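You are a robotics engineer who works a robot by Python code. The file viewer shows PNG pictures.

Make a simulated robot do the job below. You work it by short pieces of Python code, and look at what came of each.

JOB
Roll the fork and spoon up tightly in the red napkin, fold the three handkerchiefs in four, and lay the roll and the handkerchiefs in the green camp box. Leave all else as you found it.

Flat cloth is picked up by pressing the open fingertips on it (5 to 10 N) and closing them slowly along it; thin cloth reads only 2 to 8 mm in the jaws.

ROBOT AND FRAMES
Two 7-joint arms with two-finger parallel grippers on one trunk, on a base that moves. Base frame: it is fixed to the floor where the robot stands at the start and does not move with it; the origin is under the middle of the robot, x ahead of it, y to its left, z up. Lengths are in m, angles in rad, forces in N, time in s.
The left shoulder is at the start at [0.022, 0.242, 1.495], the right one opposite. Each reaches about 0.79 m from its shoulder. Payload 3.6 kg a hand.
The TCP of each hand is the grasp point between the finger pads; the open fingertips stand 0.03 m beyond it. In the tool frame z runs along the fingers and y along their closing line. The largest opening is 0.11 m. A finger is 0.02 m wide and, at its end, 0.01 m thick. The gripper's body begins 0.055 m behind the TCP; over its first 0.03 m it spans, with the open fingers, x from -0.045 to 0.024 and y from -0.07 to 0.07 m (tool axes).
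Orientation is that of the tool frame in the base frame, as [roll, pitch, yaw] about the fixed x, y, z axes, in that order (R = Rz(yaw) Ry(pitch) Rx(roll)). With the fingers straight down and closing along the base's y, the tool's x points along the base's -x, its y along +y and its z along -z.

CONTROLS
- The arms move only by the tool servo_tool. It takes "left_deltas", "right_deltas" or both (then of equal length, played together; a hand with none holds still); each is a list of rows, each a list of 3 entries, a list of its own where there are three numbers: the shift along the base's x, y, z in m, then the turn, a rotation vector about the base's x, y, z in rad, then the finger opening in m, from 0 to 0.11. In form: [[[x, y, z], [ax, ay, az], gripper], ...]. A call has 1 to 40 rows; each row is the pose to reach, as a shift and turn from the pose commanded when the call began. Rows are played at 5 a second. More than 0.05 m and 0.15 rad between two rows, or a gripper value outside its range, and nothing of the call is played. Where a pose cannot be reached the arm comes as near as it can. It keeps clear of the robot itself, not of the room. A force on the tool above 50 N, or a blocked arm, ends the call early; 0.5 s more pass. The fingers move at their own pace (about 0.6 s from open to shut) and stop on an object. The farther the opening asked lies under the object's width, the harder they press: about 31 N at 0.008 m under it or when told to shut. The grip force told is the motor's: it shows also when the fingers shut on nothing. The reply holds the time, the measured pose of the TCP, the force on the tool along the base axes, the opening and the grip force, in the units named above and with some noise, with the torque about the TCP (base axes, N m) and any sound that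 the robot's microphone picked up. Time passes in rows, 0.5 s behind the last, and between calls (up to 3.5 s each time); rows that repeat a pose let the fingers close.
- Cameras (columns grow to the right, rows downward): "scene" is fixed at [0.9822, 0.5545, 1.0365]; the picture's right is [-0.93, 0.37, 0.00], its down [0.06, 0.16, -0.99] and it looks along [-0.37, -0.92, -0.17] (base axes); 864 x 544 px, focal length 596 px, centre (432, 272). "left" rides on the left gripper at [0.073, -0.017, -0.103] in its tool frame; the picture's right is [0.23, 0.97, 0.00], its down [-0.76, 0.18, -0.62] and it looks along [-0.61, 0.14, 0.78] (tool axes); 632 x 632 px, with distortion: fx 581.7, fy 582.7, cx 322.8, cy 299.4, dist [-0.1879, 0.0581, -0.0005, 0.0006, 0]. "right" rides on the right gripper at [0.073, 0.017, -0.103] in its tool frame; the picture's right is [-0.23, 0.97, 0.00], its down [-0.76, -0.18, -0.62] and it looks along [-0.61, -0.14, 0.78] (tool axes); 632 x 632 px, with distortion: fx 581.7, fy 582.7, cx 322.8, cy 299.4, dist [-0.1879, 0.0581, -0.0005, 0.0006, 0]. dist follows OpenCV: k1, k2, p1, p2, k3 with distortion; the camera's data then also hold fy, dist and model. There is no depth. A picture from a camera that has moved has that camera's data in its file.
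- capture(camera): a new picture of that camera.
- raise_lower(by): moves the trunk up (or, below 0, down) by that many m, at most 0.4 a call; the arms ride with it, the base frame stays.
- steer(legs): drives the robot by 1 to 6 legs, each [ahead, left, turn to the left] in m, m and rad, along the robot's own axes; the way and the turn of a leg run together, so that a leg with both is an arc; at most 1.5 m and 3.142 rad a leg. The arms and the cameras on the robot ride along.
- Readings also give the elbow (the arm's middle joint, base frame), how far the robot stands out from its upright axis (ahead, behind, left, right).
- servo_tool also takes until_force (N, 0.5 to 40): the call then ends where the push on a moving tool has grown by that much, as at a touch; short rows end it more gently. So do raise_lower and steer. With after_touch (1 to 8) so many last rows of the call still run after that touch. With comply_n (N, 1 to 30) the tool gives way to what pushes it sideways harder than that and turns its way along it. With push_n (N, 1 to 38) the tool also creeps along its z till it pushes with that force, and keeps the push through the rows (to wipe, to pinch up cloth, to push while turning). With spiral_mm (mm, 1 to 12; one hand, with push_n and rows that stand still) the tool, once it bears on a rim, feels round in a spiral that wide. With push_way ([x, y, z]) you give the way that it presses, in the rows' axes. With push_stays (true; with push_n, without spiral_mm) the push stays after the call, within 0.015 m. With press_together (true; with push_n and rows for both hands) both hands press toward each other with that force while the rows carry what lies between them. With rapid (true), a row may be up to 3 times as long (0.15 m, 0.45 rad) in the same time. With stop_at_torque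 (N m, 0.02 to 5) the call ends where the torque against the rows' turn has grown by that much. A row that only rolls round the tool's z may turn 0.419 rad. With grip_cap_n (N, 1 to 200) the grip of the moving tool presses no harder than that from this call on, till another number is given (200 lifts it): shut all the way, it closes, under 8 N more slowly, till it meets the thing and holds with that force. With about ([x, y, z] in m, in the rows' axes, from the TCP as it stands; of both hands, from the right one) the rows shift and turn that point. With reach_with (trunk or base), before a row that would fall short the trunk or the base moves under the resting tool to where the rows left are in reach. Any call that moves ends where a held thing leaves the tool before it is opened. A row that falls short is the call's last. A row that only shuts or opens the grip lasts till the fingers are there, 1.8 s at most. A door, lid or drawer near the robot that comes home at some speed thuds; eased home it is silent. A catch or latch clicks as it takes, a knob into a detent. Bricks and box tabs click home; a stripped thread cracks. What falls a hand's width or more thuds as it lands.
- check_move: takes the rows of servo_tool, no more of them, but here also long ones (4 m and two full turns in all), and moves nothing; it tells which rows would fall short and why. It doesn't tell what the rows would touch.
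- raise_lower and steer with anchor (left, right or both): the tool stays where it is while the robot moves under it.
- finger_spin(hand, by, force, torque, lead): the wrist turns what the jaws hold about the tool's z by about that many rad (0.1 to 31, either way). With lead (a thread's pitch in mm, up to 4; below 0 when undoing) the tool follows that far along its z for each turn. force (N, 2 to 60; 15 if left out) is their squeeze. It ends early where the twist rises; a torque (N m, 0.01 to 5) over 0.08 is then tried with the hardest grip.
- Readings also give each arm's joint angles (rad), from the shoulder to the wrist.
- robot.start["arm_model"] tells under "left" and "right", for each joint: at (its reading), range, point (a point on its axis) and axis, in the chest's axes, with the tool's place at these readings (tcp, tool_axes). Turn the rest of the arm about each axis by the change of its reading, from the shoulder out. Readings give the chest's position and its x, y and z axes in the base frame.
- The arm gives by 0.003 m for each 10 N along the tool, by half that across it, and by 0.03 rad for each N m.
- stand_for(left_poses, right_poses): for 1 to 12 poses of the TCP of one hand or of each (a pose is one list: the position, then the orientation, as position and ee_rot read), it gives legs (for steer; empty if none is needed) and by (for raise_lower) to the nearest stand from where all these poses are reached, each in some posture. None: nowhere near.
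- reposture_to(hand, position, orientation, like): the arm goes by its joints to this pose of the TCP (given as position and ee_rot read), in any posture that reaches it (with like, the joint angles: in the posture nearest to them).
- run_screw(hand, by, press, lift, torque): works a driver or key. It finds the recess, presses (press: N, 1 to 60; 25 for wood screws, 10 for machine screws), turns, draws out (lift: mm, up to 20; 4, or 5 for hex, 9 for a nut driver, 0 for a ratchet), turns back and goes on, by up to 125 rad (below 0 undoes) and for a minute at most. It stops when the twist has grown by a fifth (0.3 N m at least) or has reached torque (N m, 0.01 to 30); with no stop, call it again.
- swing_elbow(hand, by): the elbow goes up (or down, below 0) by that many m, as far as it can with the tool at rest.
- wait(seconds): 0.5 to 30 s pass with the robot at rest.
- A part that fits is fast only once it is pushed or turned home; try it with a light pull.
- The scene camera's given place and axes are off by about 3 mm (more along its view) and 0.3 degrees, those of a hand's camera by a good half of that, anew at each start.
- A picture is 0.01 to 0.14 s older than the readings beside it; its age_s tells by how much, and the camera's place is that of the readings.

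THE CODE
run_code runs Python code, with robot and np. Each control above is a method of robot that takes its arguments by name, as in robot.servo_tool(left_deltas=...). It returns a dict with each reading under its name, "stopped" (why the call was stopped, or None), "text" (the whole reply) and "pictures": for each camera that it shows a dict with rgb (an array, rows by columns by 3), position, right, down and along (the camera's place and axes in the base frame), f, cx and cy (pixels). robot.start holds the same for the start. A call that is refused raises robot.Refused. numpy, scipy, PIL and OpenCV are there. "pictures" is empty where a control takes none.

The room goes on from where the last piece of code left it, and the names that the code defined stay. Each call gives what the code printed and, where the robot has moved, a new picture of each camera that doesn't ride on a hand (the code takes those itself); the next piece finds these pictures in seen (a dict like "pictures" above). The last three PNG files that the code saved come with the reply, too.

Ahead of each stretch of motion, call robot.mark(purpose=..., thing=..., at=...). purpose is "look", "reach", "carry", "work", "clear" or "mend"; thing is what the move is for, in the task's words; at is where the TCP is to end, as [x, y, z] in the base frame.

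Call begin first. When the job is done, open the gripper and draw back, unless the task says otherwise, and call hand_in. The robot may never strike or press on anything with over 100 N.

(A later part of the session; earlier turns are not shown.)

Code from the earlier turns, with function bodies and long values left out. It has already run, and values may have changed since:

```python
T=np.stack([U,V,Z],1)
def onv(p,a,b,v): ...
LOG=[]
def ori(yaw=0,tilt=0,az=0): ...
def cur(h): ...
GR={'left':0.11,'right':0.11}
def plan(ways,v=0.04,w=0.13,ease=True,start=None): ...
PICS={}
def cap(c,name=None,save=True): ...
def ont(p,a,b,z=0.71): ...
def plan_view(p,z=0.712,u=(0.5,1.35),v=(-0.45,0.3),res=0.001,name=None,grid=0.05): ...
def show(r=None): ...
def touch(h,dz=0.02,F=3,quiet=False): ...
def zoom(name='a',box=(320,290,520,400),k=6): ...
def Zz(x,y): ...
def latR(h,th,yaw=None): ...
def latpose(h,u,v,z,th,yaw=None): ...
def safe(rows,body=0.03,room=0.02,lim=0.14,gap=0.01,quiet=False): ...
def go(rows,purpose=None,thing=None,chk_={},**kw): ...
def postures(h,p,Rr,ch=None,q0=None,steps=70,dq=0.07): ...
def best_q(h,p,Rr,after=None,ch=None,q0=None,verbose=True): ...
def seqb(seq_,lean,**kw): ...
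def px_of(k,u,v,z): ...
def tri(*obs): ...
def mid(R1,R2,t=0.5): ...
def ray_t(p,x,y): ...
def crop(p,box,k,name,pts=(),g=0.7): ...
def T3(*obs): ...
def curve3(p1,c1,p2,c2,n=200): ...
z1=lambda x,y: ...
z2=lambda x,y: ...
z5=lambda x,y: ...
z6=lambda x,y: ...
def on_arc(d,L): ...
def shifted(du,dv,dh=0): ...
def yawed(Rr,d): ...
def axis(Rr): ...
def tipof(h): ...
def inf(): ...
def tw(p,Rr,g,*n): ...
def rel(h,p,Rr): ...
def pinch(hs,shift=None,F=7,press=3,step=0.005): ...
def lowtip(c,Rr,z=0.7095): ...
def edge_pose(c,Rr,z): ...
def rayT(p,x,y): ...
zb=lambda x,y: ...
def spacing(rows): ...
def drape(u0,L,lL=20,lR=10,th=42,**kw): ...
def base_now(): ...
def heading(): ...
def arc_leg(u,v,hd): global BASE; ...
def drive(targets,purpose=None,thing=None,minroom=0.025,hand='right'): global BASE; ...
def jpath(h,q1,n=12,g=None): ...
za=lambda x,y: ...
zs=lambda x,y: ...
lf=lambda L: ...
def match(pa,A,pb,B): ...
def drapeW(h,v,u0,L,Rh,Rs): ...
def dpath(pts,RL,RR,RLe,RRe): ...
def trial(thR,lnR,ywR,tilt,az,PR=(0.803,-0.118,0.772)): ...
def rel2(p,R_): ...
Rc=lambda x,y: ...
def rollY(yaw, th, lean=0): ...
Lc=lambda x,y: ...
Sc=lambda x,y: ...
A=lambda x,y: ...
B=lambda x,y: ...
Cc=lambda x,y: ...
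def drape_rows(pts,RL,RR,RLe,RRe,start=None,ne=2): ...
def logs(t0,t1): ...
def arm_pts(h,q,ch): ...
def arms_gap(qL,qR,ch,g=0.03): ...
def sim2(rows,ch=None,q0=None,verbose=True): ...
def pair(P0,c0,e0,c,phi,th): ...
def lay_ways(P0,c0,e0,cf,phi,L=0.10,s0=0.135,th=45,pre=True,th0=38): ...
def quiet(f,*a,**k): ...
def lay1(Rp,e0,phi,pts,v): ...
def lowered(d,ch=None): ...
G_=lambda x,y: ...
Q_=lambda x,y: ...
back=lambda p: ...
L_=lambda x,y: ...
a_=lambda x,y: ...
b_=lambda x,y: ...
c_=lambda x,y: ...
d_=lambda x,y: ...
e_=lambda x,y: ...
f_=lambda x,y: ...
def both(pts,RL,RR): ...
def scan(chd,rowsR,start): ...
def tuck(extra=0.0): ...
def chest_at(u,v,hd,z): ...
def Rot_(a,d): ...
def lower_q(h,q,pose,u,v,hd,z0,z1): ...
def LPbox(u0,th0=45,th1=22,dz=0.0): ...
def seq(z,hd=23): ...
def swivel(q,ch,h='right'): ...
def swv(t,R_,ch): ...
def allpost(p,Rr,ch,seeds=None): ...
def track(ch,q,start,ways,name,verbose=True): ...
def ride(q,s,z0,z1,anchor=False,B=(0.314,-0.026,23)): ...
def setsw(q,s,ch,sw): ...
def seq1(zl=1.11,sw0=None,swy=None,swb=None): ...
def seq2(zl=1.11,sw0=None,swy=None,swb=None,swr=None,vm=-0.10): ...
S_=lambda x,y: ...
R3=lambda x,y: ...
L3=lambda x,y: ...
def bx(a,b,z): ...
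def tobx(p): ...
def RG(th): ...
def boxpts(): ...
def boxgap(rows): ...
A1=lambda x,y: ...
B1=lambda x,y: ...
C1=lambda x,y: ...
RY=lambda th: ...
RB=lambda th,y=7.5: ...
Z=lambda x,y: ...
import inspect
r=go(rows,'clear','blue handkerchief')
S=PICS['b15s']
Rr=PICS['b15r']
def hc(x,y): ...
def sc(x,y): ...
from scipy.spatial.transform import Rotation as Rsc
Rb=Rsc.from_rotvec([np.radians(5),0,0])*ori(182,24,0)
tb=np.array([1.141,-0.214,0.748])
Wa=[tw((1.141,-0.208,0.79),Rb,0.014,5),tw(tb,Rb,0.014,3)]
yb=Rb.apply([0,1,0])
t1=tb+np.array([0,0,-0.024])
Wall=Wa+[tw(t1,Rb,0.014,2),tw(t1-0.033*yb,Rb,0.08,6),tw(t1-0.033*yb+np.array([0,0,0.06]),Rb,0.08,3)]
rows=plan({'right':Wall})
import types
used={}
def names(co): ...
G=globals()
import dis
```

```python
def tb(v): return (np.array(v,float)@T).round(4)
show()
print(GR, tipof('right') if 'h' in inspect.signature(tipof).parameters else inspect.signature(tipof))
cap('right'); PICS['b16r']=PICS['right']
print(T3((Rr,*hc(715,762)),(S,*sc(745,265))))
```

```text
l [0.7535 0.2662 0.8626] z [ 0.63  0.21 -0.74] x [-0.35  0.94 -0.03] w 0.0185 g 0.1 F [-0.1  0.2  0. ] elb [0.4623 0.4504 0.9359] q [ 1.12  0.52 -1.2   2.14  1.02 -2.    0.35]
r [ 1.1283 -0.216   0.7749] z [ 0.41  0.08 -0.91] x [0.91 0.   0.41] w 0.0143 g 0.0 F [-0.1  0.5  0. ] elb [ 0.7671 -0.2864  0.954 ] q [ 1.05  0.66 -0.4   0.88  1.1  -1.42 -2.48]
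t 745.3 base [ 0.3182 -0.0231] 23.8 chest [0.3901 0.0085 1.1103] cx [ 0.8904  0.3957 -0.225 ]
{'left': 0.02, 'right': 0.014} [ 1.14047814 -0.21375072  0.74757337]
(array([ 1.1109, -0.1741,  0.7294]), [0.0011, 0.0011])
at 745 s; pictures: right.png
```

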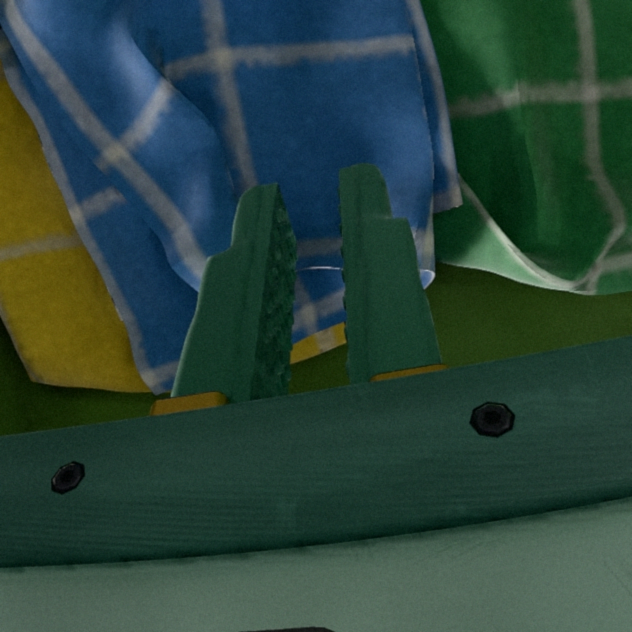

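```python
p,Rc=cur('right')
rows={'right':[]}
W=[(p+np.array([0.005,0,-0.012]),Rb,0.014,2),(p+np.array([0.005,0,-0.030]),Rb,0.014,5)]
r=go(plan({'right':W},ease=False),'mend','blue handkerchief',until_force=2.0)
print(r['stopped'],tipof('right'))
cap('right'); PICS['b17r']=PICS['right']
```

```text
right q [ 1.08  0.61 -0.42  0.72  1.06 -1.29 -2.59] err 0.0001 elbow [ 0.772 -0.271  0.954] room 0.066 body 0.208 limit 0.41
hands gap 0.486 (row 0), lowest body z 0.777, room 0.119
  >> right joints allow a turn about the tool's z of: [6.283, -0.349]
  >> stopped in row 7 (right hand): the force on the tool changed by as much as was asked; the commanded pose now lies on the row's line, as far along as the tool got
l [0.7532 0.2664 0.8625] z [ 0.63  0.21 -0.74] x [-0.35  0.94 -0.03] w 0.0185 g 0.1 F [-0.2  0.3  0.2] elb [0.4623 0.4504 0.9359] q [ 1.12  0.52 -1.2   2.14  1.02 -2.    0.35]
r [ 1.134  -0.2163  0.7491] z [ 0.41  0.08 -0.91] x [ 0.91 -0.    0.41] w 0.0143 g 0.1 F [-0.   0.4  1.4] elb [ 0.7712 -0.2724  0.956 ] q [ 1.09  0.61 -0.41  0.73  1.07 -1.3  -2.59]
t 747.5 base [ 0.3181 -0.0231] 23.8 chest [0.3899 0.0086 1.1102] cx [ 0.8904  0.3957 -0.2248]
stopped in row 7 (right hand): the force on the tool changed by as much as was asked; the commanded pose now lies on the row's line, as far along as the tool got [ 1.14612171 -0.21375212  0.72179544]
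at 748 s; pictures: scene, right.png
```

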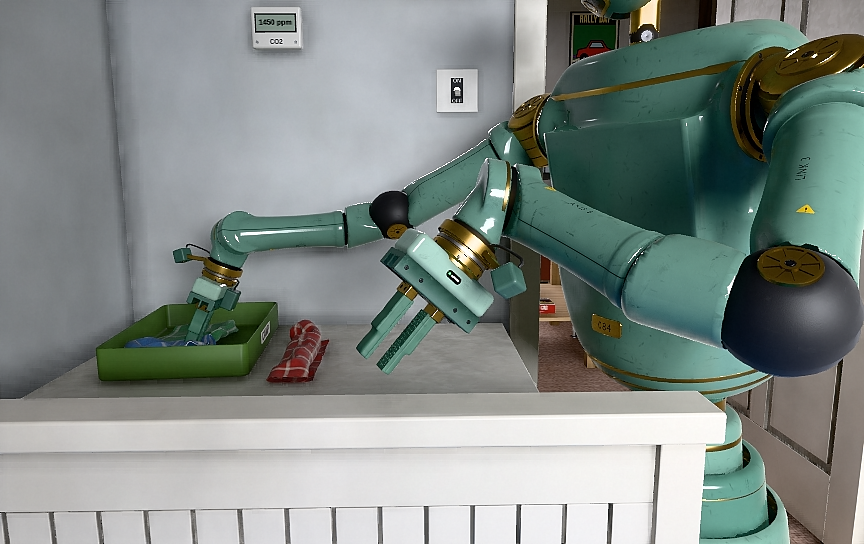

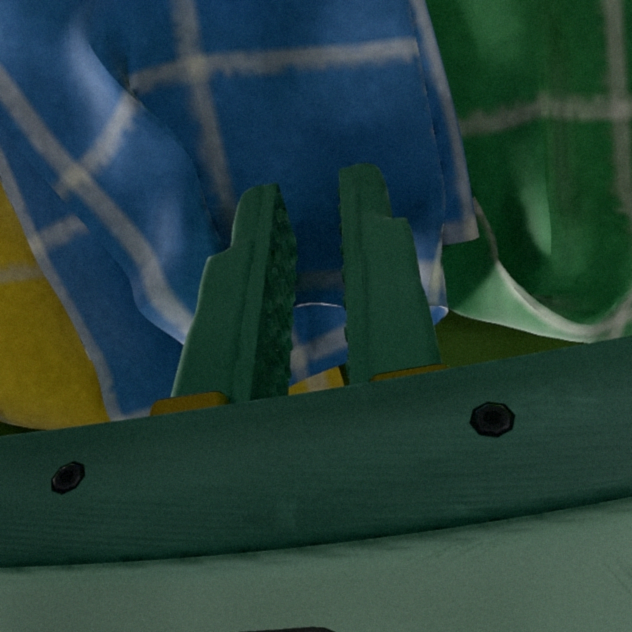

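```python
p,Rc=cur('right')
tip=tipof('right'); y0=Rb.apply([0,1,0])
pin=tip+y0*0.0125+np.array([0,0,-0.0006])
R2=Rsc.from_rotvec([np.radians(3.5),0,0])*Rb
y2=R2.apply([0,1,0])
W=[tw(pin-y2*(0.014/2+0.0055),R2,0.014,2)]
for g in np.arange(0.02,0.0801,0.006):
    W.append(tw(pin-y2*(g/2+0.0055),R2,float(g),1))
rows=plan({'right':W},ease=False)
print(len(rows['right']))
r=go(rows,'mend','blue handkerchief')
print(r['stopped'],tipof('right'))
cap('right'); PICS['b18r']=PICS['right']
```

```text
13
right q [ 1.09  0.58 -0.41  0.76  1.09 -1.31 -2.54] err 0.0002 elbow [ 0.772 -0.263  0.952] room 0.073 body 0.206 limit 0.37
hands gap 0.471 (row 12), lowest body z 0.778, room 0.111
  >> right joints allow a turn about the tool's z of: [6.283, -0.524]
l [0.7535 0.2665 0.8625] z [ 0.63  0.21 -0.74] x [-0.35  0.94 -0.03] w 0.0185 g 0.1 F [-0.2  0.5  0.1] elb [0.4623 0.4504 0.9359] q [ 1.12  0.52 -1.2   2.14  1.02 -2.    0.35]
r [ 1.1327 -0.1842  0.7538] z [ 0.41  0.13 -0.9 ] x [ 0.91 -0.02  0.41] w 0.0801 g 0.0 F [0.1 0.3 0.1] elb [ 0.7707 -0.2649  0.9512] q [ 1.08  0.58 -0.41  0.78  1.08 -1.31 -2.52]
t 750.4 base [ 0.3182 -0.0231] 23.8 chest [0.3902 0.0087 1.1102] cx [ 0.8904  0.3957 -0.2251]
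None [ 1.14511539 -0.18027399  0.72675461]
at 750 s; pictures: scene, right.png
```

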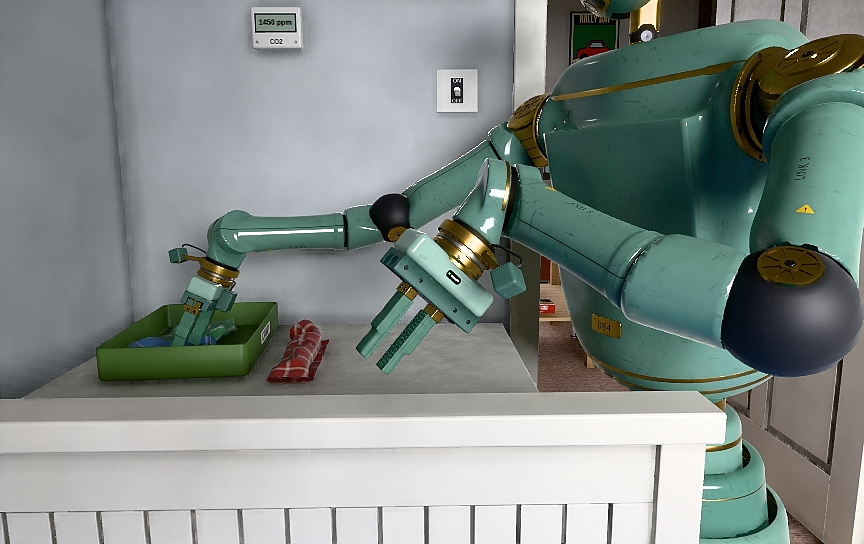

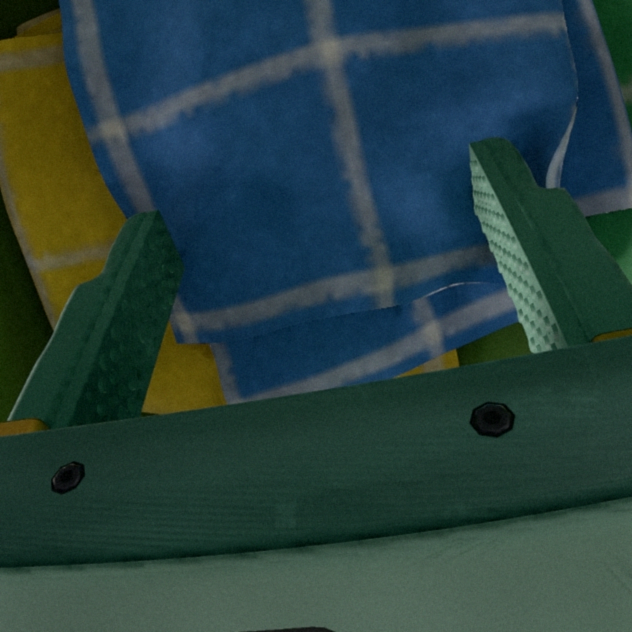

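```python
tip=tipof('right')
W=[tw(tip+np.array([0,0,0.035]),R2,0.08,3),tw((1.15,-0.215,0.86),ori(172,28,0),0.09,5)]
r=go(plan({'right':W}),'clear','blue handkerchief')
print(r['stopped'],tipof('right'))
```

```text
right q [ 1.15  0.7  -0.37  1.09  1.13 -1.73 -2.13] err 0.0002 elbow [ 0.778 -0.295  0.981] room 0.053 body 0.207 limit 0.50
hands gap 0.465 (row 3), lowest body z 0.793, room 0.125
  >> right joints allow a turn about the tool's z of: [6.283, -0.873]
l [0.7534 0.2663 0.8625] z [ 0.63  0.21 -0.74] x [-0.35  0.94 -0.03] w 0.0185 g 0.1 F [-0.1  0.3  0. ] elb [0.4623 0.4504 0.9359] q [ 1.12  0.52 -1.2   2.14  1.02 -2.    0.35]
r [ 1.1356 -0.2159  0.8864] z [ 0.47  0.   -0.88] x [ 0.88 -0.14  0.46] w 0.0899 g 0.0 F [0.3 0.6 0.1] elb [ 0.7781 -0.2963  0.9821] q [ 1.15  0.71 -0.38  1.09  1.13 -1.73 -2.13]
t 752.5 base [ 0.3181 -0.0231] 23.8 chest [0.3901 0.0085 1.1102] cx [ 0.8904  0.3958 -0.225 ]
None [ 1.1496435  -0.21582531  0.85988199]
at 752 s; pictures: scene
```

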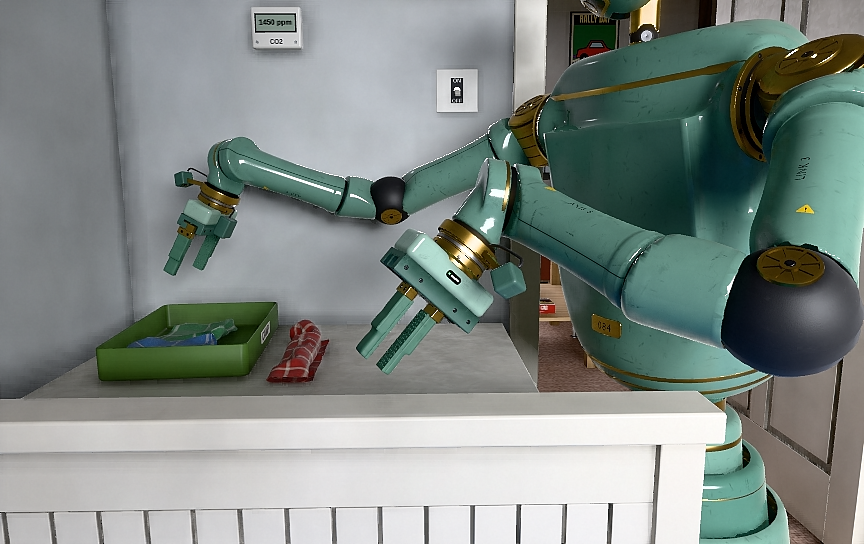

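```python
cap('right'); PICS['b19r']=PICS['right']
zoom('z1',(100,280,340,395),4)
PICS['b19s']=PICS['sz']
plan_view(PICS['b19r'],0.722,(0.98,1.28),(-0.40,-0.04),0.0004,'pv')
```

```text
at 752 s; pictures: right.png, z1.png, pv.png
```

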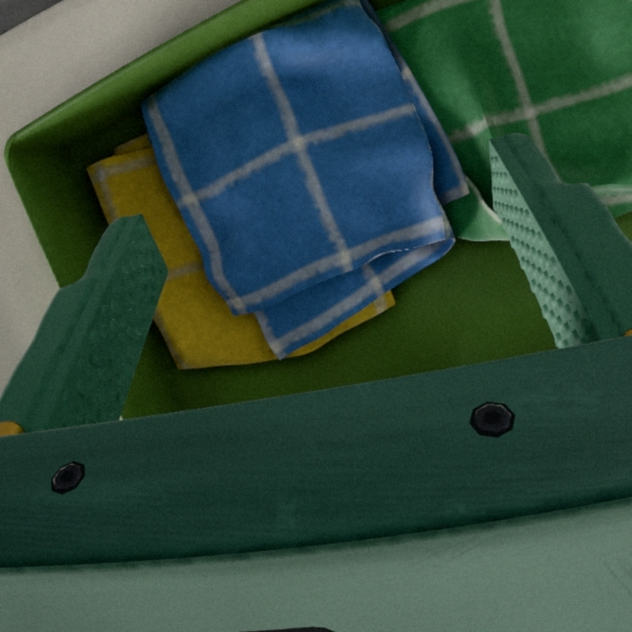

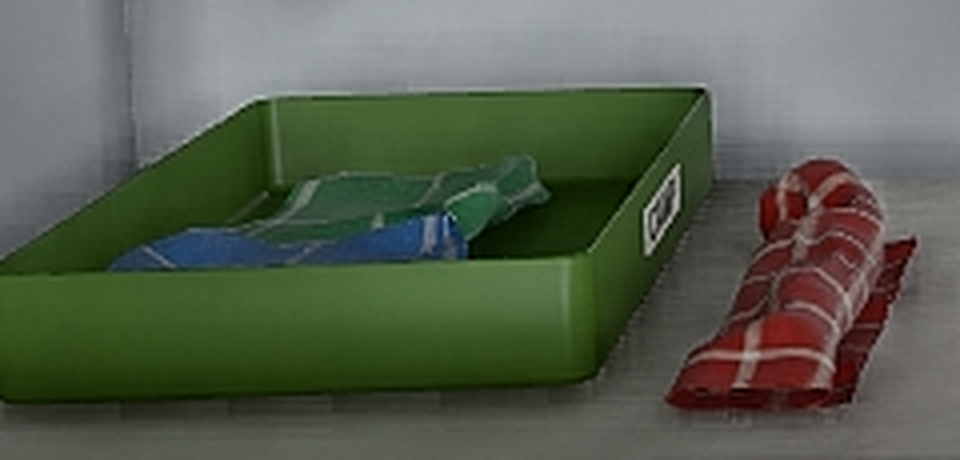

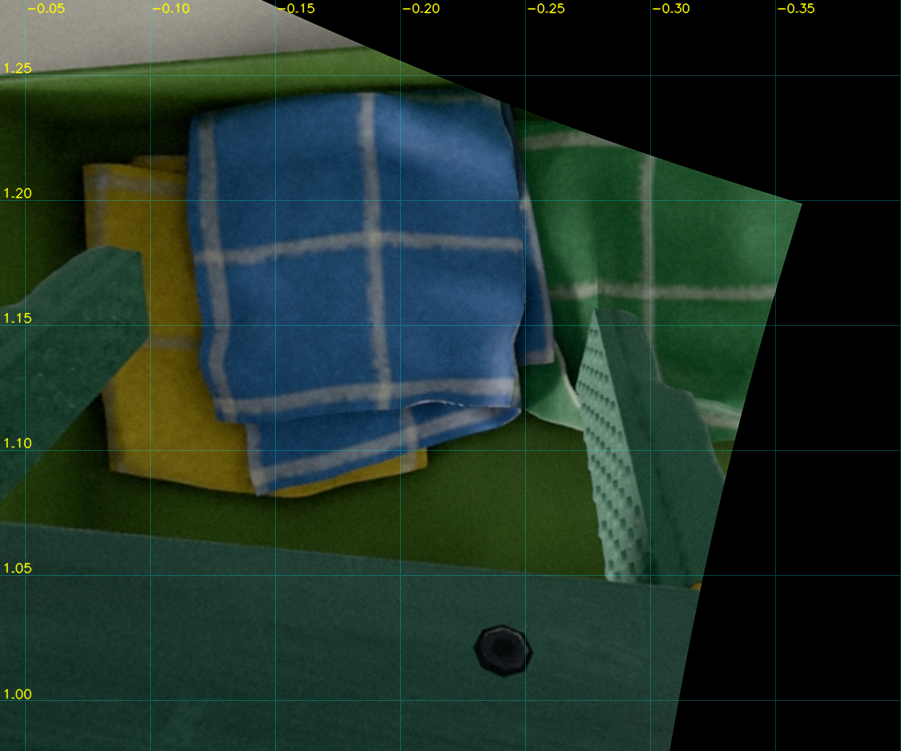

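```python
Wr=[tw((1.07,-0.18,0.85),ori(125,28,0),0.09,5),tw((0.96,-0.165,0.82),rollY(90,22),0.09,5),tw((0.938,-0.165,0.79),rollY(90,20),0.09,3)]
Wr2=[tw((0.93,-0.165,0.715),rollY(90,18),0.09,4),tw((0.93,-0.165,0.715),rollY(90,18),0.02,2),tw((0.95,-0.17,0.80),rollY(90,18),0.02,4),tw((1.055,-0.22,0.80),yawed(rollY(90,14),4),0.02,4),tw((1.055,-0.22,0.72),yawed(rollY(90,14),4),0.02,4)]
rows=plan({'right':Wr+Wr2})
print(len(rows['right']),safe(rows),boxgap(rows))
zoom('z1',(250,305,345,392),10)
```

```text
right q [ 0.78  0.58 -0.09  1.22  1.1  -1.87 -0.75] err 0.0002 elbow [ 0.723 -0.294  0.899] room 0.018 body 0.176 limit 0.44
NOT SAFE right (np.float64(0.0002), np.float64(0.018), np.float64(0.176), np.float64(0.44))
hands gap 0.346 (row 17), lowest body z 0.773, room 0.089
box gap 0.008 row 32 of 33
33 False 0.008033634292612404
at 752 s; pictures: z1.png
```

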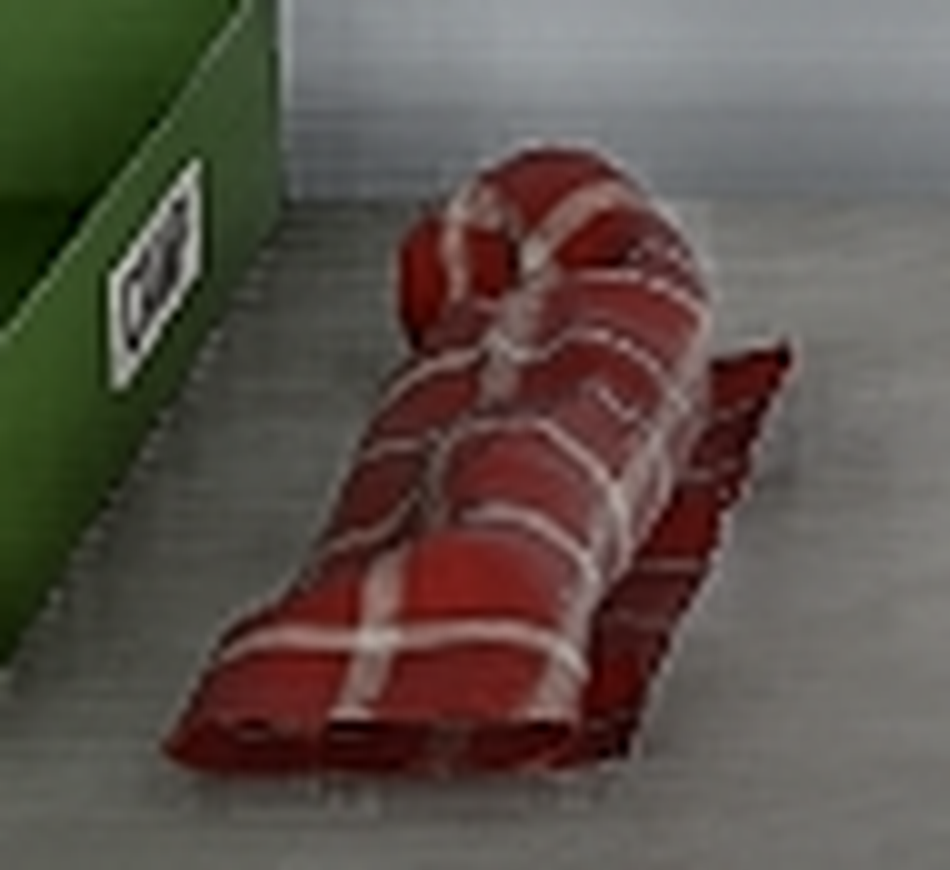

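```python
Wall_=Wr+Wr2
for i in range(1,len(Wall_)+1):
    rows=plan({'right':Wall_[:i]})
    print(i,end=' '); safe(rows)
```

```text
1 right q [ 0.86  0.69 -0.21  1.57  1.19 -2.02 -0.98] err 0.0000 elbow [ 0.738 -0.313  0.926] room 0.035 body 0.212 limit 0.84
hands gap 0.428 (row 6), lowest body z 0.890, room 0.128
2 right q [ 0.58  0.63 -0.08  1.96  1.41 -2.4  -0.01] err 0.0000 elbow [ 0.685 -0.324  0.878] room 0.024 body 0.195 limit 0.46
hands gap 0.361 (row 11), lowest body z 0.871, room 0.129
3 right q [ 0.48  0.62 -0.08  1.99  1.36 -2.35 -0.03] err 0.0002 elbow [ 0.664 -0.331  0.867] room 0.017 body 0.189 limit 0.47
NOT SAFE right (np.float64(0.0002), np.float64(0.017), np.float64(0.189), np.float64(0.47))
hands gap 0.352 (row 14), lowest body z 0.845, room 0.129
4 right q [ 0.37  0.57 -0.1   1.88  1.11 -2.06 -0.24] err 0.0002 elbow [ 0.635 -0.327  0.848] room 0.018 body 0.176 limit 0.47
NOT SAFE right (np.float64(0.0002), np.float64(0.018), np.float64(0.176), np.float64(0.47))
hands gap 0.346 (row 18), lowest body z 0.773, room 0.129
5 right q [ 0.37  0.56 -0.1   1.88  1.11 -2.06 -0.24] err 0.0002 elbow [ 0.634 -0.327  0.848] room 0.018 body 0.176 limit 0.47
NOT SAFE right (np.float64(0.0002), np.float64(0.018), np.float64(0.176), np.float64(0.47))
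hands gap 0.346 (row 17), lowest body z 0.773, room 0.129
6 right q [ 0.55  0.61 -0.06  1.93  1.45 -2.43 -0.02] err 0.0002 elbow [ 0.678 -0.323  0.873] room 0.018 body 0.176 limit 0.44
NOT SAFE right (np.float64(0.0002), np.float64(0.018), np.float64(0.176), np.float64(0.44))
hands gap 0.346 (row 17), lowest body z 0.773, room 0.129
7 right q [ 0.86  0.61 -0.05  1.35  1.28 -2.19 -0.56] err 0.0002 elbow [ 0.739 -0.296  0.917] room 0.018 body 0.176 limit 0.44
NOT SAFE right (np.float64(0.0002), np.float64(0.018), np.float64(0.176), np.float64(0.44))
hands gap 0.346 (row 17), lowest body z 0.773, room 0.089
8 right q [ 0.78  0.58 -0.09  1.22  1.1  -1.87 -0.75] err 0.0002 elbow [ 0.723 -0.294  0.899] room 0.018 body 0.176 limit 0.44
NOT SAFE right (np.float64(0.0002), np.float64(0.018), np.float64(0.176), np.float64(0.44))
hands gap 0.346 (row 17), lowest body z 0.773, room 0.089
at 752 s; pictures: none, as the robot has not moved
```

```python
var={
 'a':[tw((1.10,-0.16,0.84),ori(100,28,0),0.09,7),tw((0.96,-0.15,0.81),rollY(90,24),0.09,5),tw((0.938,-0.16,0.78),rollY(90,21),0.09,3)],
 'b':[tw((1.06,-0.13,0.85),ori(130,30,0),0.09,5),tw((0.96,-0.13,0.82),rollY(90,26),0.09,5),tw((0.938,-0.16,0.78),rollY(90,21),0.09,3)],
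 'c':[tw((1.06,-0.18,0.85),ori(130,35,0),0.09,5),tw((0.96,-0.165,0.82),rollY(90,32),0.09,5),tw((0.938,-0.165,0.78),rollY(90,24),0.09,3)],
 'd':[tw((1.12,-0.19,0.83),ori(110,32,0),0.09,6),tw((1.0,-0.165,0.81),rollY(90,28),0.09,5),tw((0.938,-0.165,0.78),rollY(90,21),0.09,3)],
}
for k_,w_ in var.items():
    print(k_); safe(plan({'right':w_+Wr2}))
```

```text
a
right q [ 0.78  0.54 -0.03  1.22  1.05 -1.9  -0.78] err 0.0002 elbow [ 0.722 -0.284  0.893] room 0.042 body 0.162 limit 0.31
hands gap 0.341 (row 15), lowest body z 0.773, room 0.089
b
right q [ 0.78  0.55 -0.04  1.22  1.06 -1.89 -0.77] err 0.0001 elbow [ 0.722 -0.286  0.894] room 0.036 body 0.165 limit 0.35
hands gap 0.322 (row 11), lowest body z 0.773, room 0.089
c
right q [ 0.78  0.57 -0.07  1.22  1.08 -1.88 -0.76] err 0.0001 elbow [ 0.722 -0.289  0.896] room 0.014 body 0.170 limit 0.39
NOT SAFE right (np.float64(0.0001), np.float64(0.014), np.float64(0.17), np.float64(0.39))
hands gap 0.345 (row 16), lowest body z 0.773, room 0.089
d
right q [ 0.78  0.54 -0.03  1.22  1.05 -1.89 -0.78] err 0.0002 elbow [ 0.722 -0.284  0.893] room 0.040 body 0.163 limit 0.32
hands gap 0.346 (row 19), lowest body z 0.773, room 0.089
at 752 s; pictures: none, as the robot has not moved
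```

```python
W=[tw((1.10,-0.16,0.84),ori(100,28,0),0.09,7),tw((0.96,-0.15,0.81),rollY(90,24),0.09,5),tw((0.942,-0.158,0.79),rollY(90,21),0.09,2)]
r=go(plan({'right':W}),'reach','roll (fork and spoon in the red napkin)')
print(r['stopped'],tipof('right'))
cap('right'); PICS['ro1']=PICS['right']
plan_view(PICS['ro1'],0.72,(0.84,1.05),(-0.32,0.02),0.0004,'pv')
```

```text
right q [ 0.49  0.47  0.01  1.99  1.27 -2.43 -0.1 ] err 0.0001 elbow [ 0.655 -0.293  0.845] room 0.055 body 0.168 limit 0.42
hands gap 0.342 (row 15), lowest body z 0.843, room 0.130
  >> right joints allow a turn about the tool's z of: [3.491, -2.967]
l [0.7534 0.2663 0.8627] z [ 0.63  0.21 -0.74] x [-0.35  0.94 -0.03] w 0.0185 g 0.1 F [0.2 0.4 0. ] elb [0.4636 0.4507 0.9361] q [ 1.12  0.52 -1.2   2.14  1.02 -2.    0.35]
r [ 0.9312 -0.1582  0.8179] z [ 0.36  0.   -0.93] x [-0. -1. -0.] w 0.0899 g 0.1 F [0.  0.4 0.1] elb [ 0.6535 -0.2885  0.843 ] q [ 0.49  0.45  0.02  1.99  1.27 -2.44 -0.11]
t 756.2 base [ 0.3182 -0.0231] 23.8 chest [0.3901 0.0085 1.1101] cx [ 0.8904  0.3957 -0.2251]
None [ 0.94193037 -0.15817339  0.78989343]
at 756 s; pictures: scene, right.png, pv.png
```

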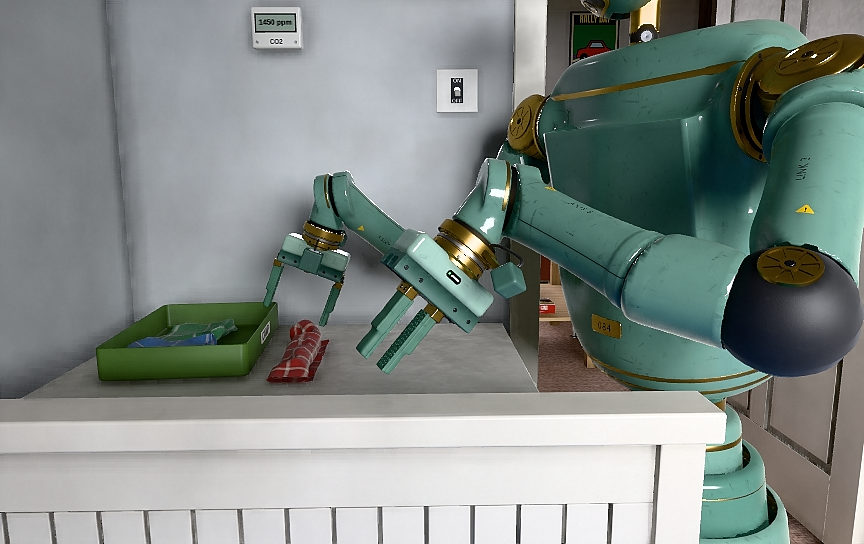

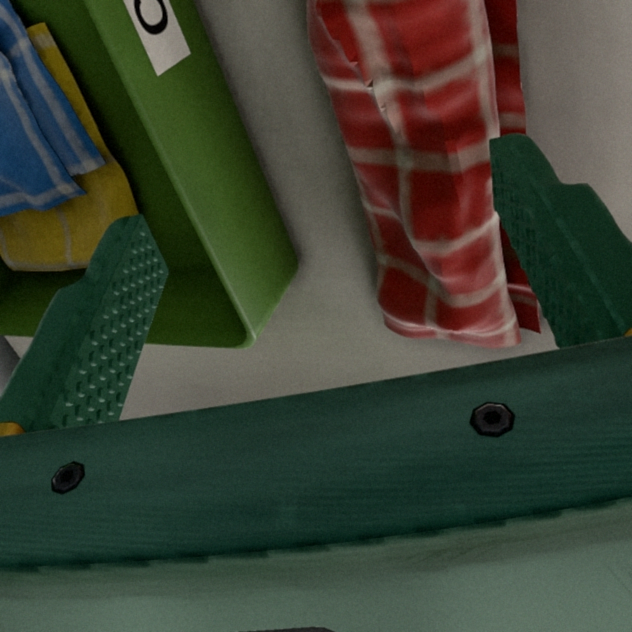

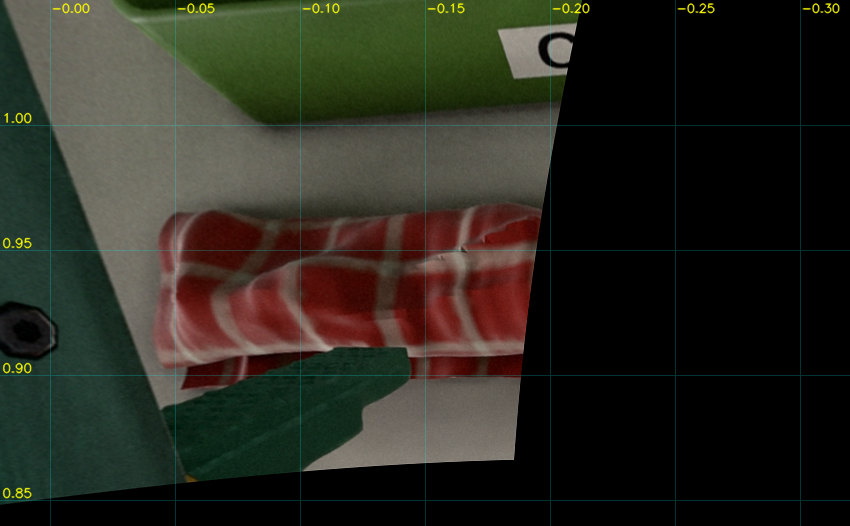

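```python
crop(PICS['ro1'],(290,0,560,360),3,'cr',g=0.6)
for k_ in ['rollL','rollR','rollS','yv_r','bv_r','gv_r']:
    p_=PICS[k_]; print(k_,tb(p_['position']),tb(p_['along']))
print([ (i,l) for i,l in enumerate(LOG) if 'roll' in str(l)][:40])
```

```text
rollL [0.8036 0.0623 0.8875] [ 0.3997 -0.8724 -0.2813]
rollR [ 0.7689 -0.2291  0.9344] [ 0.68    0.3371 -0.6511]
rollS [0.7258 0.8634 1.0365] [-0.0225 -0.9854 -0.1685]
yv_r [0.8815 0.0034 0.9992] [ 0.0945  0.4265 -0.8995]
bv_r [ 0.6919 -0.1169  0.9003] [ 0.1469  0.5898 -0.7941]
gv_r [ 1.1217 -0.2512  0.9735] [ 0.0482  0.2894 -0.956 ]
[]
at 756 s; pictures: cr.png
```

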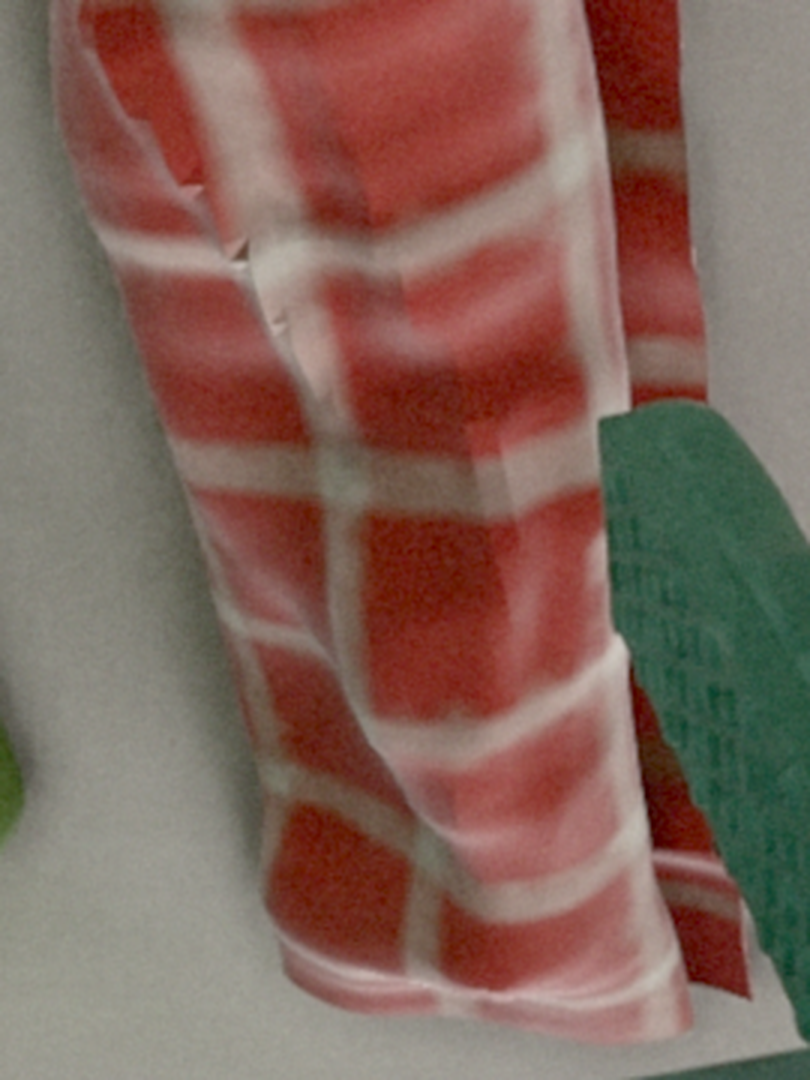

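```python
zoom('z1',(250,305,345,392),10); S=PICS['sz']
def sc(x,y): return (250+x/10,305+y/10)
for nm,xy in [('tail R',(792,345)),('tail L',(630,762)),('L far',(165,750)),('L near',(575,725))]:
    print(nm,np.round(ont(S,*sc(*xy),0.712),3))
P=PICS['ro1']
def hc(x,y): return (290+x/3,y/3)
print('tailL',T3((P,*hc(750,995)),(S,*sc(630,762))))
print('L far',T3((P,*hc(285,975)),(S,*sc(165,750))))
print('L near',T3((P,*hc(690,1030)),(S,*sc(575,725))))
for v_ in (-0.28,-0.30,-0.32):
    print(v_,[np.round(onv(S,*sc(*xy),v_),3) for xy in [(560,148),(400,270),(712,290)]])
for a_,b_ in [(-0.112,0.155),(-0.112,-0.155),(-0.112,0)]: print(np.round(bx(a_,b_,0.76),3))
print('box corner', np.round(ont(P,250,346,0.76),3), np.round(ont(P,297,265,0.712),3))
```

```text
tail R [ 0.9   -0.26   0.712]
tail L [ 0.891 -0.028  0.712]
L far [ 0.965 -0.035  0.712]
L near [ 0.903 -0.045  0.712]
tailL (array([ 0.8945, -0.0412,  0.7073]), [0.0009, 0.0009])
L far (array([ 0.9679, -0.0415,  0.7103]), [0.0014, 0.0014])
L near (array([ 0.9027, -0.0397,  0.7141]), [0.0011, 0.0011])
-0.28 [array([ 0.947, -0.28 ,  0.747]), array([ 0.98 , -0.28 ,  0.722]), array([ 0.918, -0.28 ,  0.718])]
-0.3 [array([ 0.951, -0.3  ,  0.742]), array([ 0.984, -0.3  ,  0.717]), array([ 0.922, -0.3  ,  0.712])]
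-0.32 [array([ 0.955, -0.32 ,  0.736]), array([ 0.988, -0.32 ,  0.711]), array([ 0.925, -0.32 ,  0.706])]
[ 1.006 -0.074  0.76 ]
[ 1.028 -0.383  0.76 ]
[ 1.017 -0.229  0.76 ]
box corner [ 1.012 -0.07   0.76 ] [ 1.007 -0.078  0.712]
at 756 s; pictures: z1.png
```

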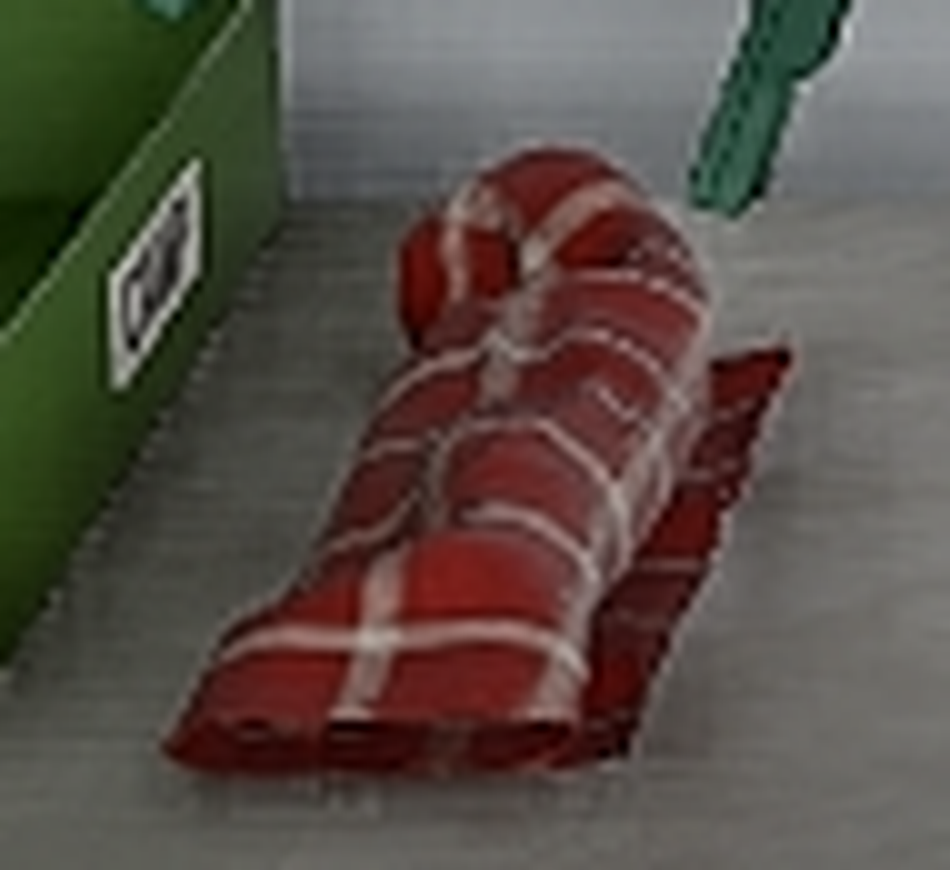

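```python
Rp=yawed(rollY(90,3),2)
Rm=yawed(rollY(90,13),4)
Rq=yawed(rollY(90,5),4)
Wp=[tw((0.934,-0.166,0.75),yawed(rollY(90,11),1),0.09,3),tw((0.931,-0.17,0.719),Rp,0.09,3)]
Wq=[tw((0.931,-0.17,0.711),Rp,0.09,2),tw((0.933,-0.17,0.711),Rp,0.02,3),tw((0.945,-0.18,0.77),yawed(rollY(90,9),3),0.02,3),tw((0.975,-0.205,0.80),Rm,0.02,3),tw((1.045,-0.228,0.785),Rm,0.02,4),tw((1.055,-0.229,0.75),Rq,0.02,3),tw((1.054,-0.229,0.715),Rq,0.02,3),tw((1.056,-0.229,0.715),Rq,0.045,2),tw((1.06,-0.229,0.80),Rm,0.045,4)]
for i in (2,4,6,7,9,11):
    rows=plan({'right':(Wp+Wq)[:i]}); print(i,safe(rows),boxgap(rows))
```

```text
right q [ 0.55  0.44  0.01  1.66  1.42 -2.51 -0.17] err 0.0000 elbow [ 0.667 -0.279  0.848] room 0.060 body 0.165 limit 0.35
hands gap 0.351 (row 0), lowest body z 0.800, room 0.142
box gap 0.019 row 5 of 6
2 True 0.018512959376292742
right q [ 0.55  0.43  0.01  1.64  1.37 -2.46 -0.22] err 0.0001 elbow [ 0.666 -0.277  0.847] room 0.060 body 0.165 limit 0.35
hands gap 0.351 (row 0), lowest body z 0.792, room 0.142
box gap 0.019 row 5 of 11
4 True 0.018512959376292742
right q [ 0.63  0.53  0.11  1.75  1.5  -2.58 -0.22] err 0.0001 elbow [ 0.691 -0.297  0.87 ] room 0.051 body 0.165 limit 0.24
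hands gap 0.351 (row 0), lowest body z 0.792, room 0.104
box gap 0.019 row 5 of 17
6 True 0.018512959376292742
right q [ 0.81  0.54  0.08  1.37  1.2  -2.24 -0.62] err 0.0001 elbow [ 0.729 -0.282  0.9  ] room 0.049 body 0.165 limit 0.23
hands gap 0.351 (row 0), lowest body z 0.792, room 0.081
box gap 0.019 row 5 of 21
7 True 0.018512959376292742
right q [ 0.92  0.52 -0.03  0.98  1.07 -2.01 -0.82] err 0.0001 elbow [ 0.748 -0.265  0.917] room 0.049 body 0.165 limit 0.23
hands gap 0.351 (row 0), lowest body z 0.792, room 0.081
box gap 0.012 row 26 of 27
9 True 0.011838899894173818
right q [ 0.89  0.54  0.06  1.3   1.2  -2.25 -0.63] err 0.0001 elbow [ 0.743 -0.277  0.914] room 0.049 body 0.165 limit 0.23
hands gap 0.351 (row 0), lowest body z 0.792, room 0.080
box gap 0.003 row 28 of 33
11 True 0.0032894522721587873
at 756 s; pictures: none, as the robot has not moved
```

```python
r=go(plan({'right':Wp}),'reach','roll (fork and spoon in the red napkin)')
print(r['stopped'],tipof('right'))
cap('right'); PICS['ro2']=PICS['right']
```

```text
right q [ 0.55  0.44  0.01  1.66  1.42 -2.51 -0.17] err 0.0000 elbow [ 0.667 -0.279  0.848] room 0.060 body 0.165 limit 0.35
hands gap 0.351 (row 0), lowest body z 0.800, room 0.142
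  >> right joints allow a turn about the tool's z of: [4.538, -2.793]
l [0.7535 0.2662 0.8626] z [ 0.63  0.21 -0.74] x [-0.35  0.94 -0.03] w 0.0185 g 0.0 F [0.3 0.4 0.1] elb [0.4626 0.4505 0.9372] q [ 1.12  0.52 -1.2   2.14  1.02 -2.    0.35]
r [ 0.9292 -0.1697  0.7491] z [ 0.05 -0.   -1.  ] x [ 0.04 -1.    0.  ] w 0.0899 g 0.0 F [-0.5  0.1  0.4] elb [ 0.6669 -0.2791  0.8489] q [ 0.55  0.44  0.    1.66  1.42 -2.51 -0.17]
t 757.8 base [ 0.3181 -0.0231] 23.8 chest [0.3899 0.0084 1.1106] cx [ 0.8905  0.3957 -0.2245]
None [ 0.93076731 -0.16976823  0.71914162]
at 758 s; pictures: scene, right.png
```

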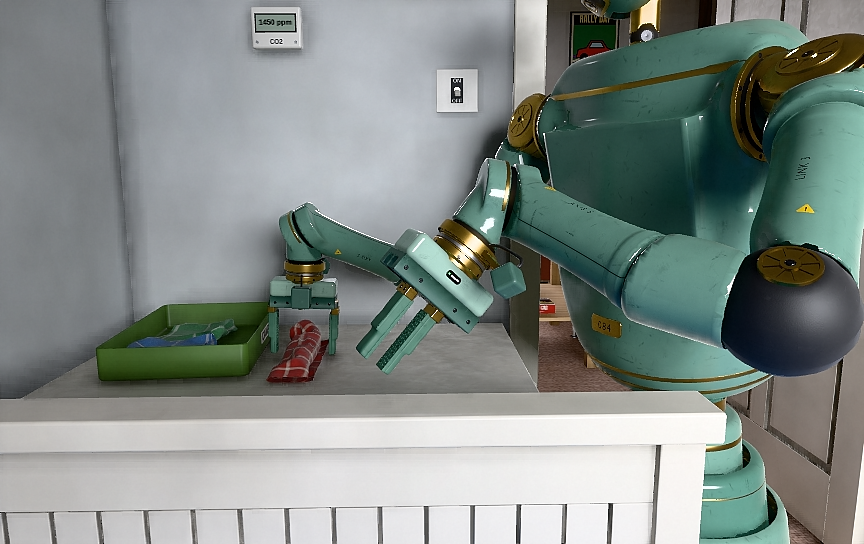

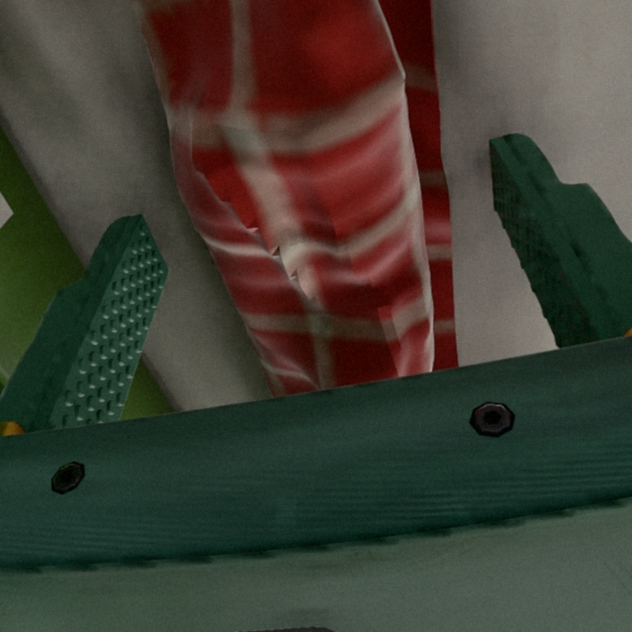

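```python
p,Rc=cur('right')
r=go(plan({'right':[(p+np.array([0.002,0,-0.013]),Rp,0.085,4)]},ease=False),'reach','roll (fork and spoon in the red napkin)',until_force=2.0)
print(r['stopped'],tipof('right'))
```

```text
right q [ 0.54  0.43  0.    1.63  1.35 -2.43 -0.24] err 0.0001 elbow [ 0.664 -0.277  0.846] room 0.069 body 0.165 limit 0.37
hands gap 0.375 (row 0), lowest body z 0.787, room 0.143
  >> right joints allow a turn about the tool's z of: [4.538, -2.793]
  >> stopped in row 4 (right hand): the force on the tool changed by as much as was asked; the commanded pose now lies on the row's line, as far along as the tool got
l [0.7531 0.2663 0.8627] z [ 0.63  0.21 -0.74] x [-0.35  0.94 -0.03] w 0.0185 g 0.0 F [-0.1  0.3  0.5] elb [0.4626 0.4505 0.9372] q [ 1.12  0.52 -1.2   2.14  1.02 -2.    0.35]
r [ 0.9306 -0.17    0.742 ] z [ 0.05 -0.   -1.  ] x [ 0.03 -1.    0.  ] w 0.084 g 0.0 F [-0.5  0.1  0.3] elb [ 0.6658 -0.2785  0.8481] q [ 0.55  0.44  0.    1.64  1.38 -2.46 -0.21]
t 759.1 base [ 0.3182 -0.0231] 23.8 chest [0.3897 0.0083 1.1106] cx [ 0.8905  0.3957 -0.2243]
stopped in row 4 (right hand): the force on the tool changed by as much as was asked; the commanded pose now lies on the row's line, as far along as the tool got [ 0.93213525 -0.16998476  0.71204154]
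at 759 s; pictures: scene
```

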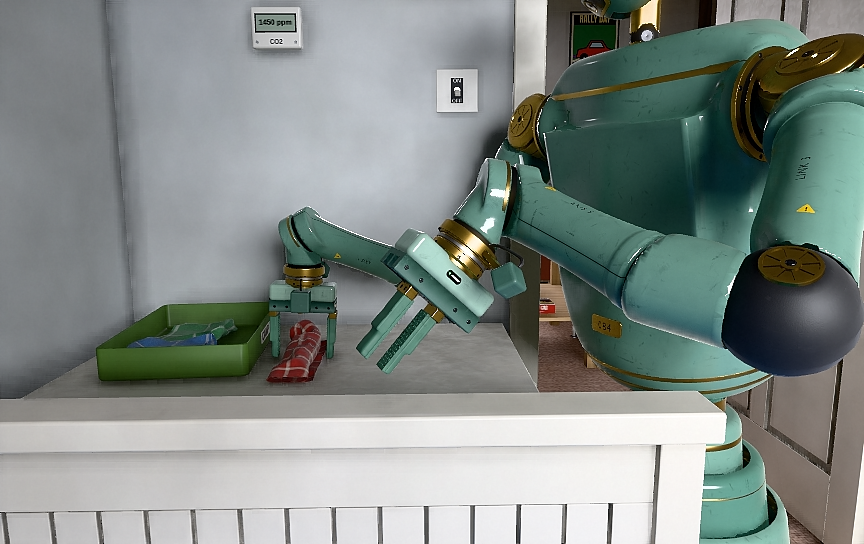

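```python
p,Rc=cur('right')
W=[]
for g in [0.076,0.068,0.06,0.052,0.044,0.036,0.028,0.02,0.012,0.0]:
    gg=max(g,0.02)
    W.append((p+np.array([0.002*(0.084-gg)/0.064,0,-0.0005-(0.084-gg)/2*np.sin(np.radians(3))]),Rp,g,1))
W.append((W[-1][0],Rp,0.0,1))
r=go(plan({'right':W},ease=False),'reach','roll (fork and spoon in the red napkin)')
print(r['stopped'],tipof('right'))
cap('right'); PICS['ro3']=PICS['right']
zoom('z1',(250,285,355,392),8)
```

```text
right q [ 0.55  0.44  0.    1.63  1.37 -2.44 -0.23] err 0.0000 elbow [ 0.667 -0.278  0.848] room 0.069 body 0.166 limit 0.41
hands gap 0.376 (row 0), lowest body z 0.791, room 0.142
  >> right joints allow a turn about the tool's z of: [4.538, -2.793]
l [0.7532 0.2664 0.8626] z [ 0.63  0.21 -0.74] x [-0.35  0.94 -0.03] w 0.0185 g 0.1 F [-0.2  0.3  0.4] elb [0.4626 0.4505 0.9372] q [ 1.12  0.52 -1.2   2.14  1.02 -2.    0.35]
r [ 0.933  -0.1695  0.7396] z [ 0.05  0.   -1.  ] x [ 0.03 -1.   -0.  ] w 0.0102 g 30.5 F [-0.9  0.2  2.1] elb [ 0.6666 -0.2781  0.848 ] q [ 0.55  0.44  0.    1.63  1.37 -2.44 -0.23]
t 763.2 base [ 0.3181 -0.0231] 23.8 chest [0.3896 0.0084 1.1106] cx [ 0.8905  0.3957 -0.2244]
None [ 0.93455311 -0.16936458  0.70963845]
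at 763 s; pictures: scene, right.png, z1.png
```

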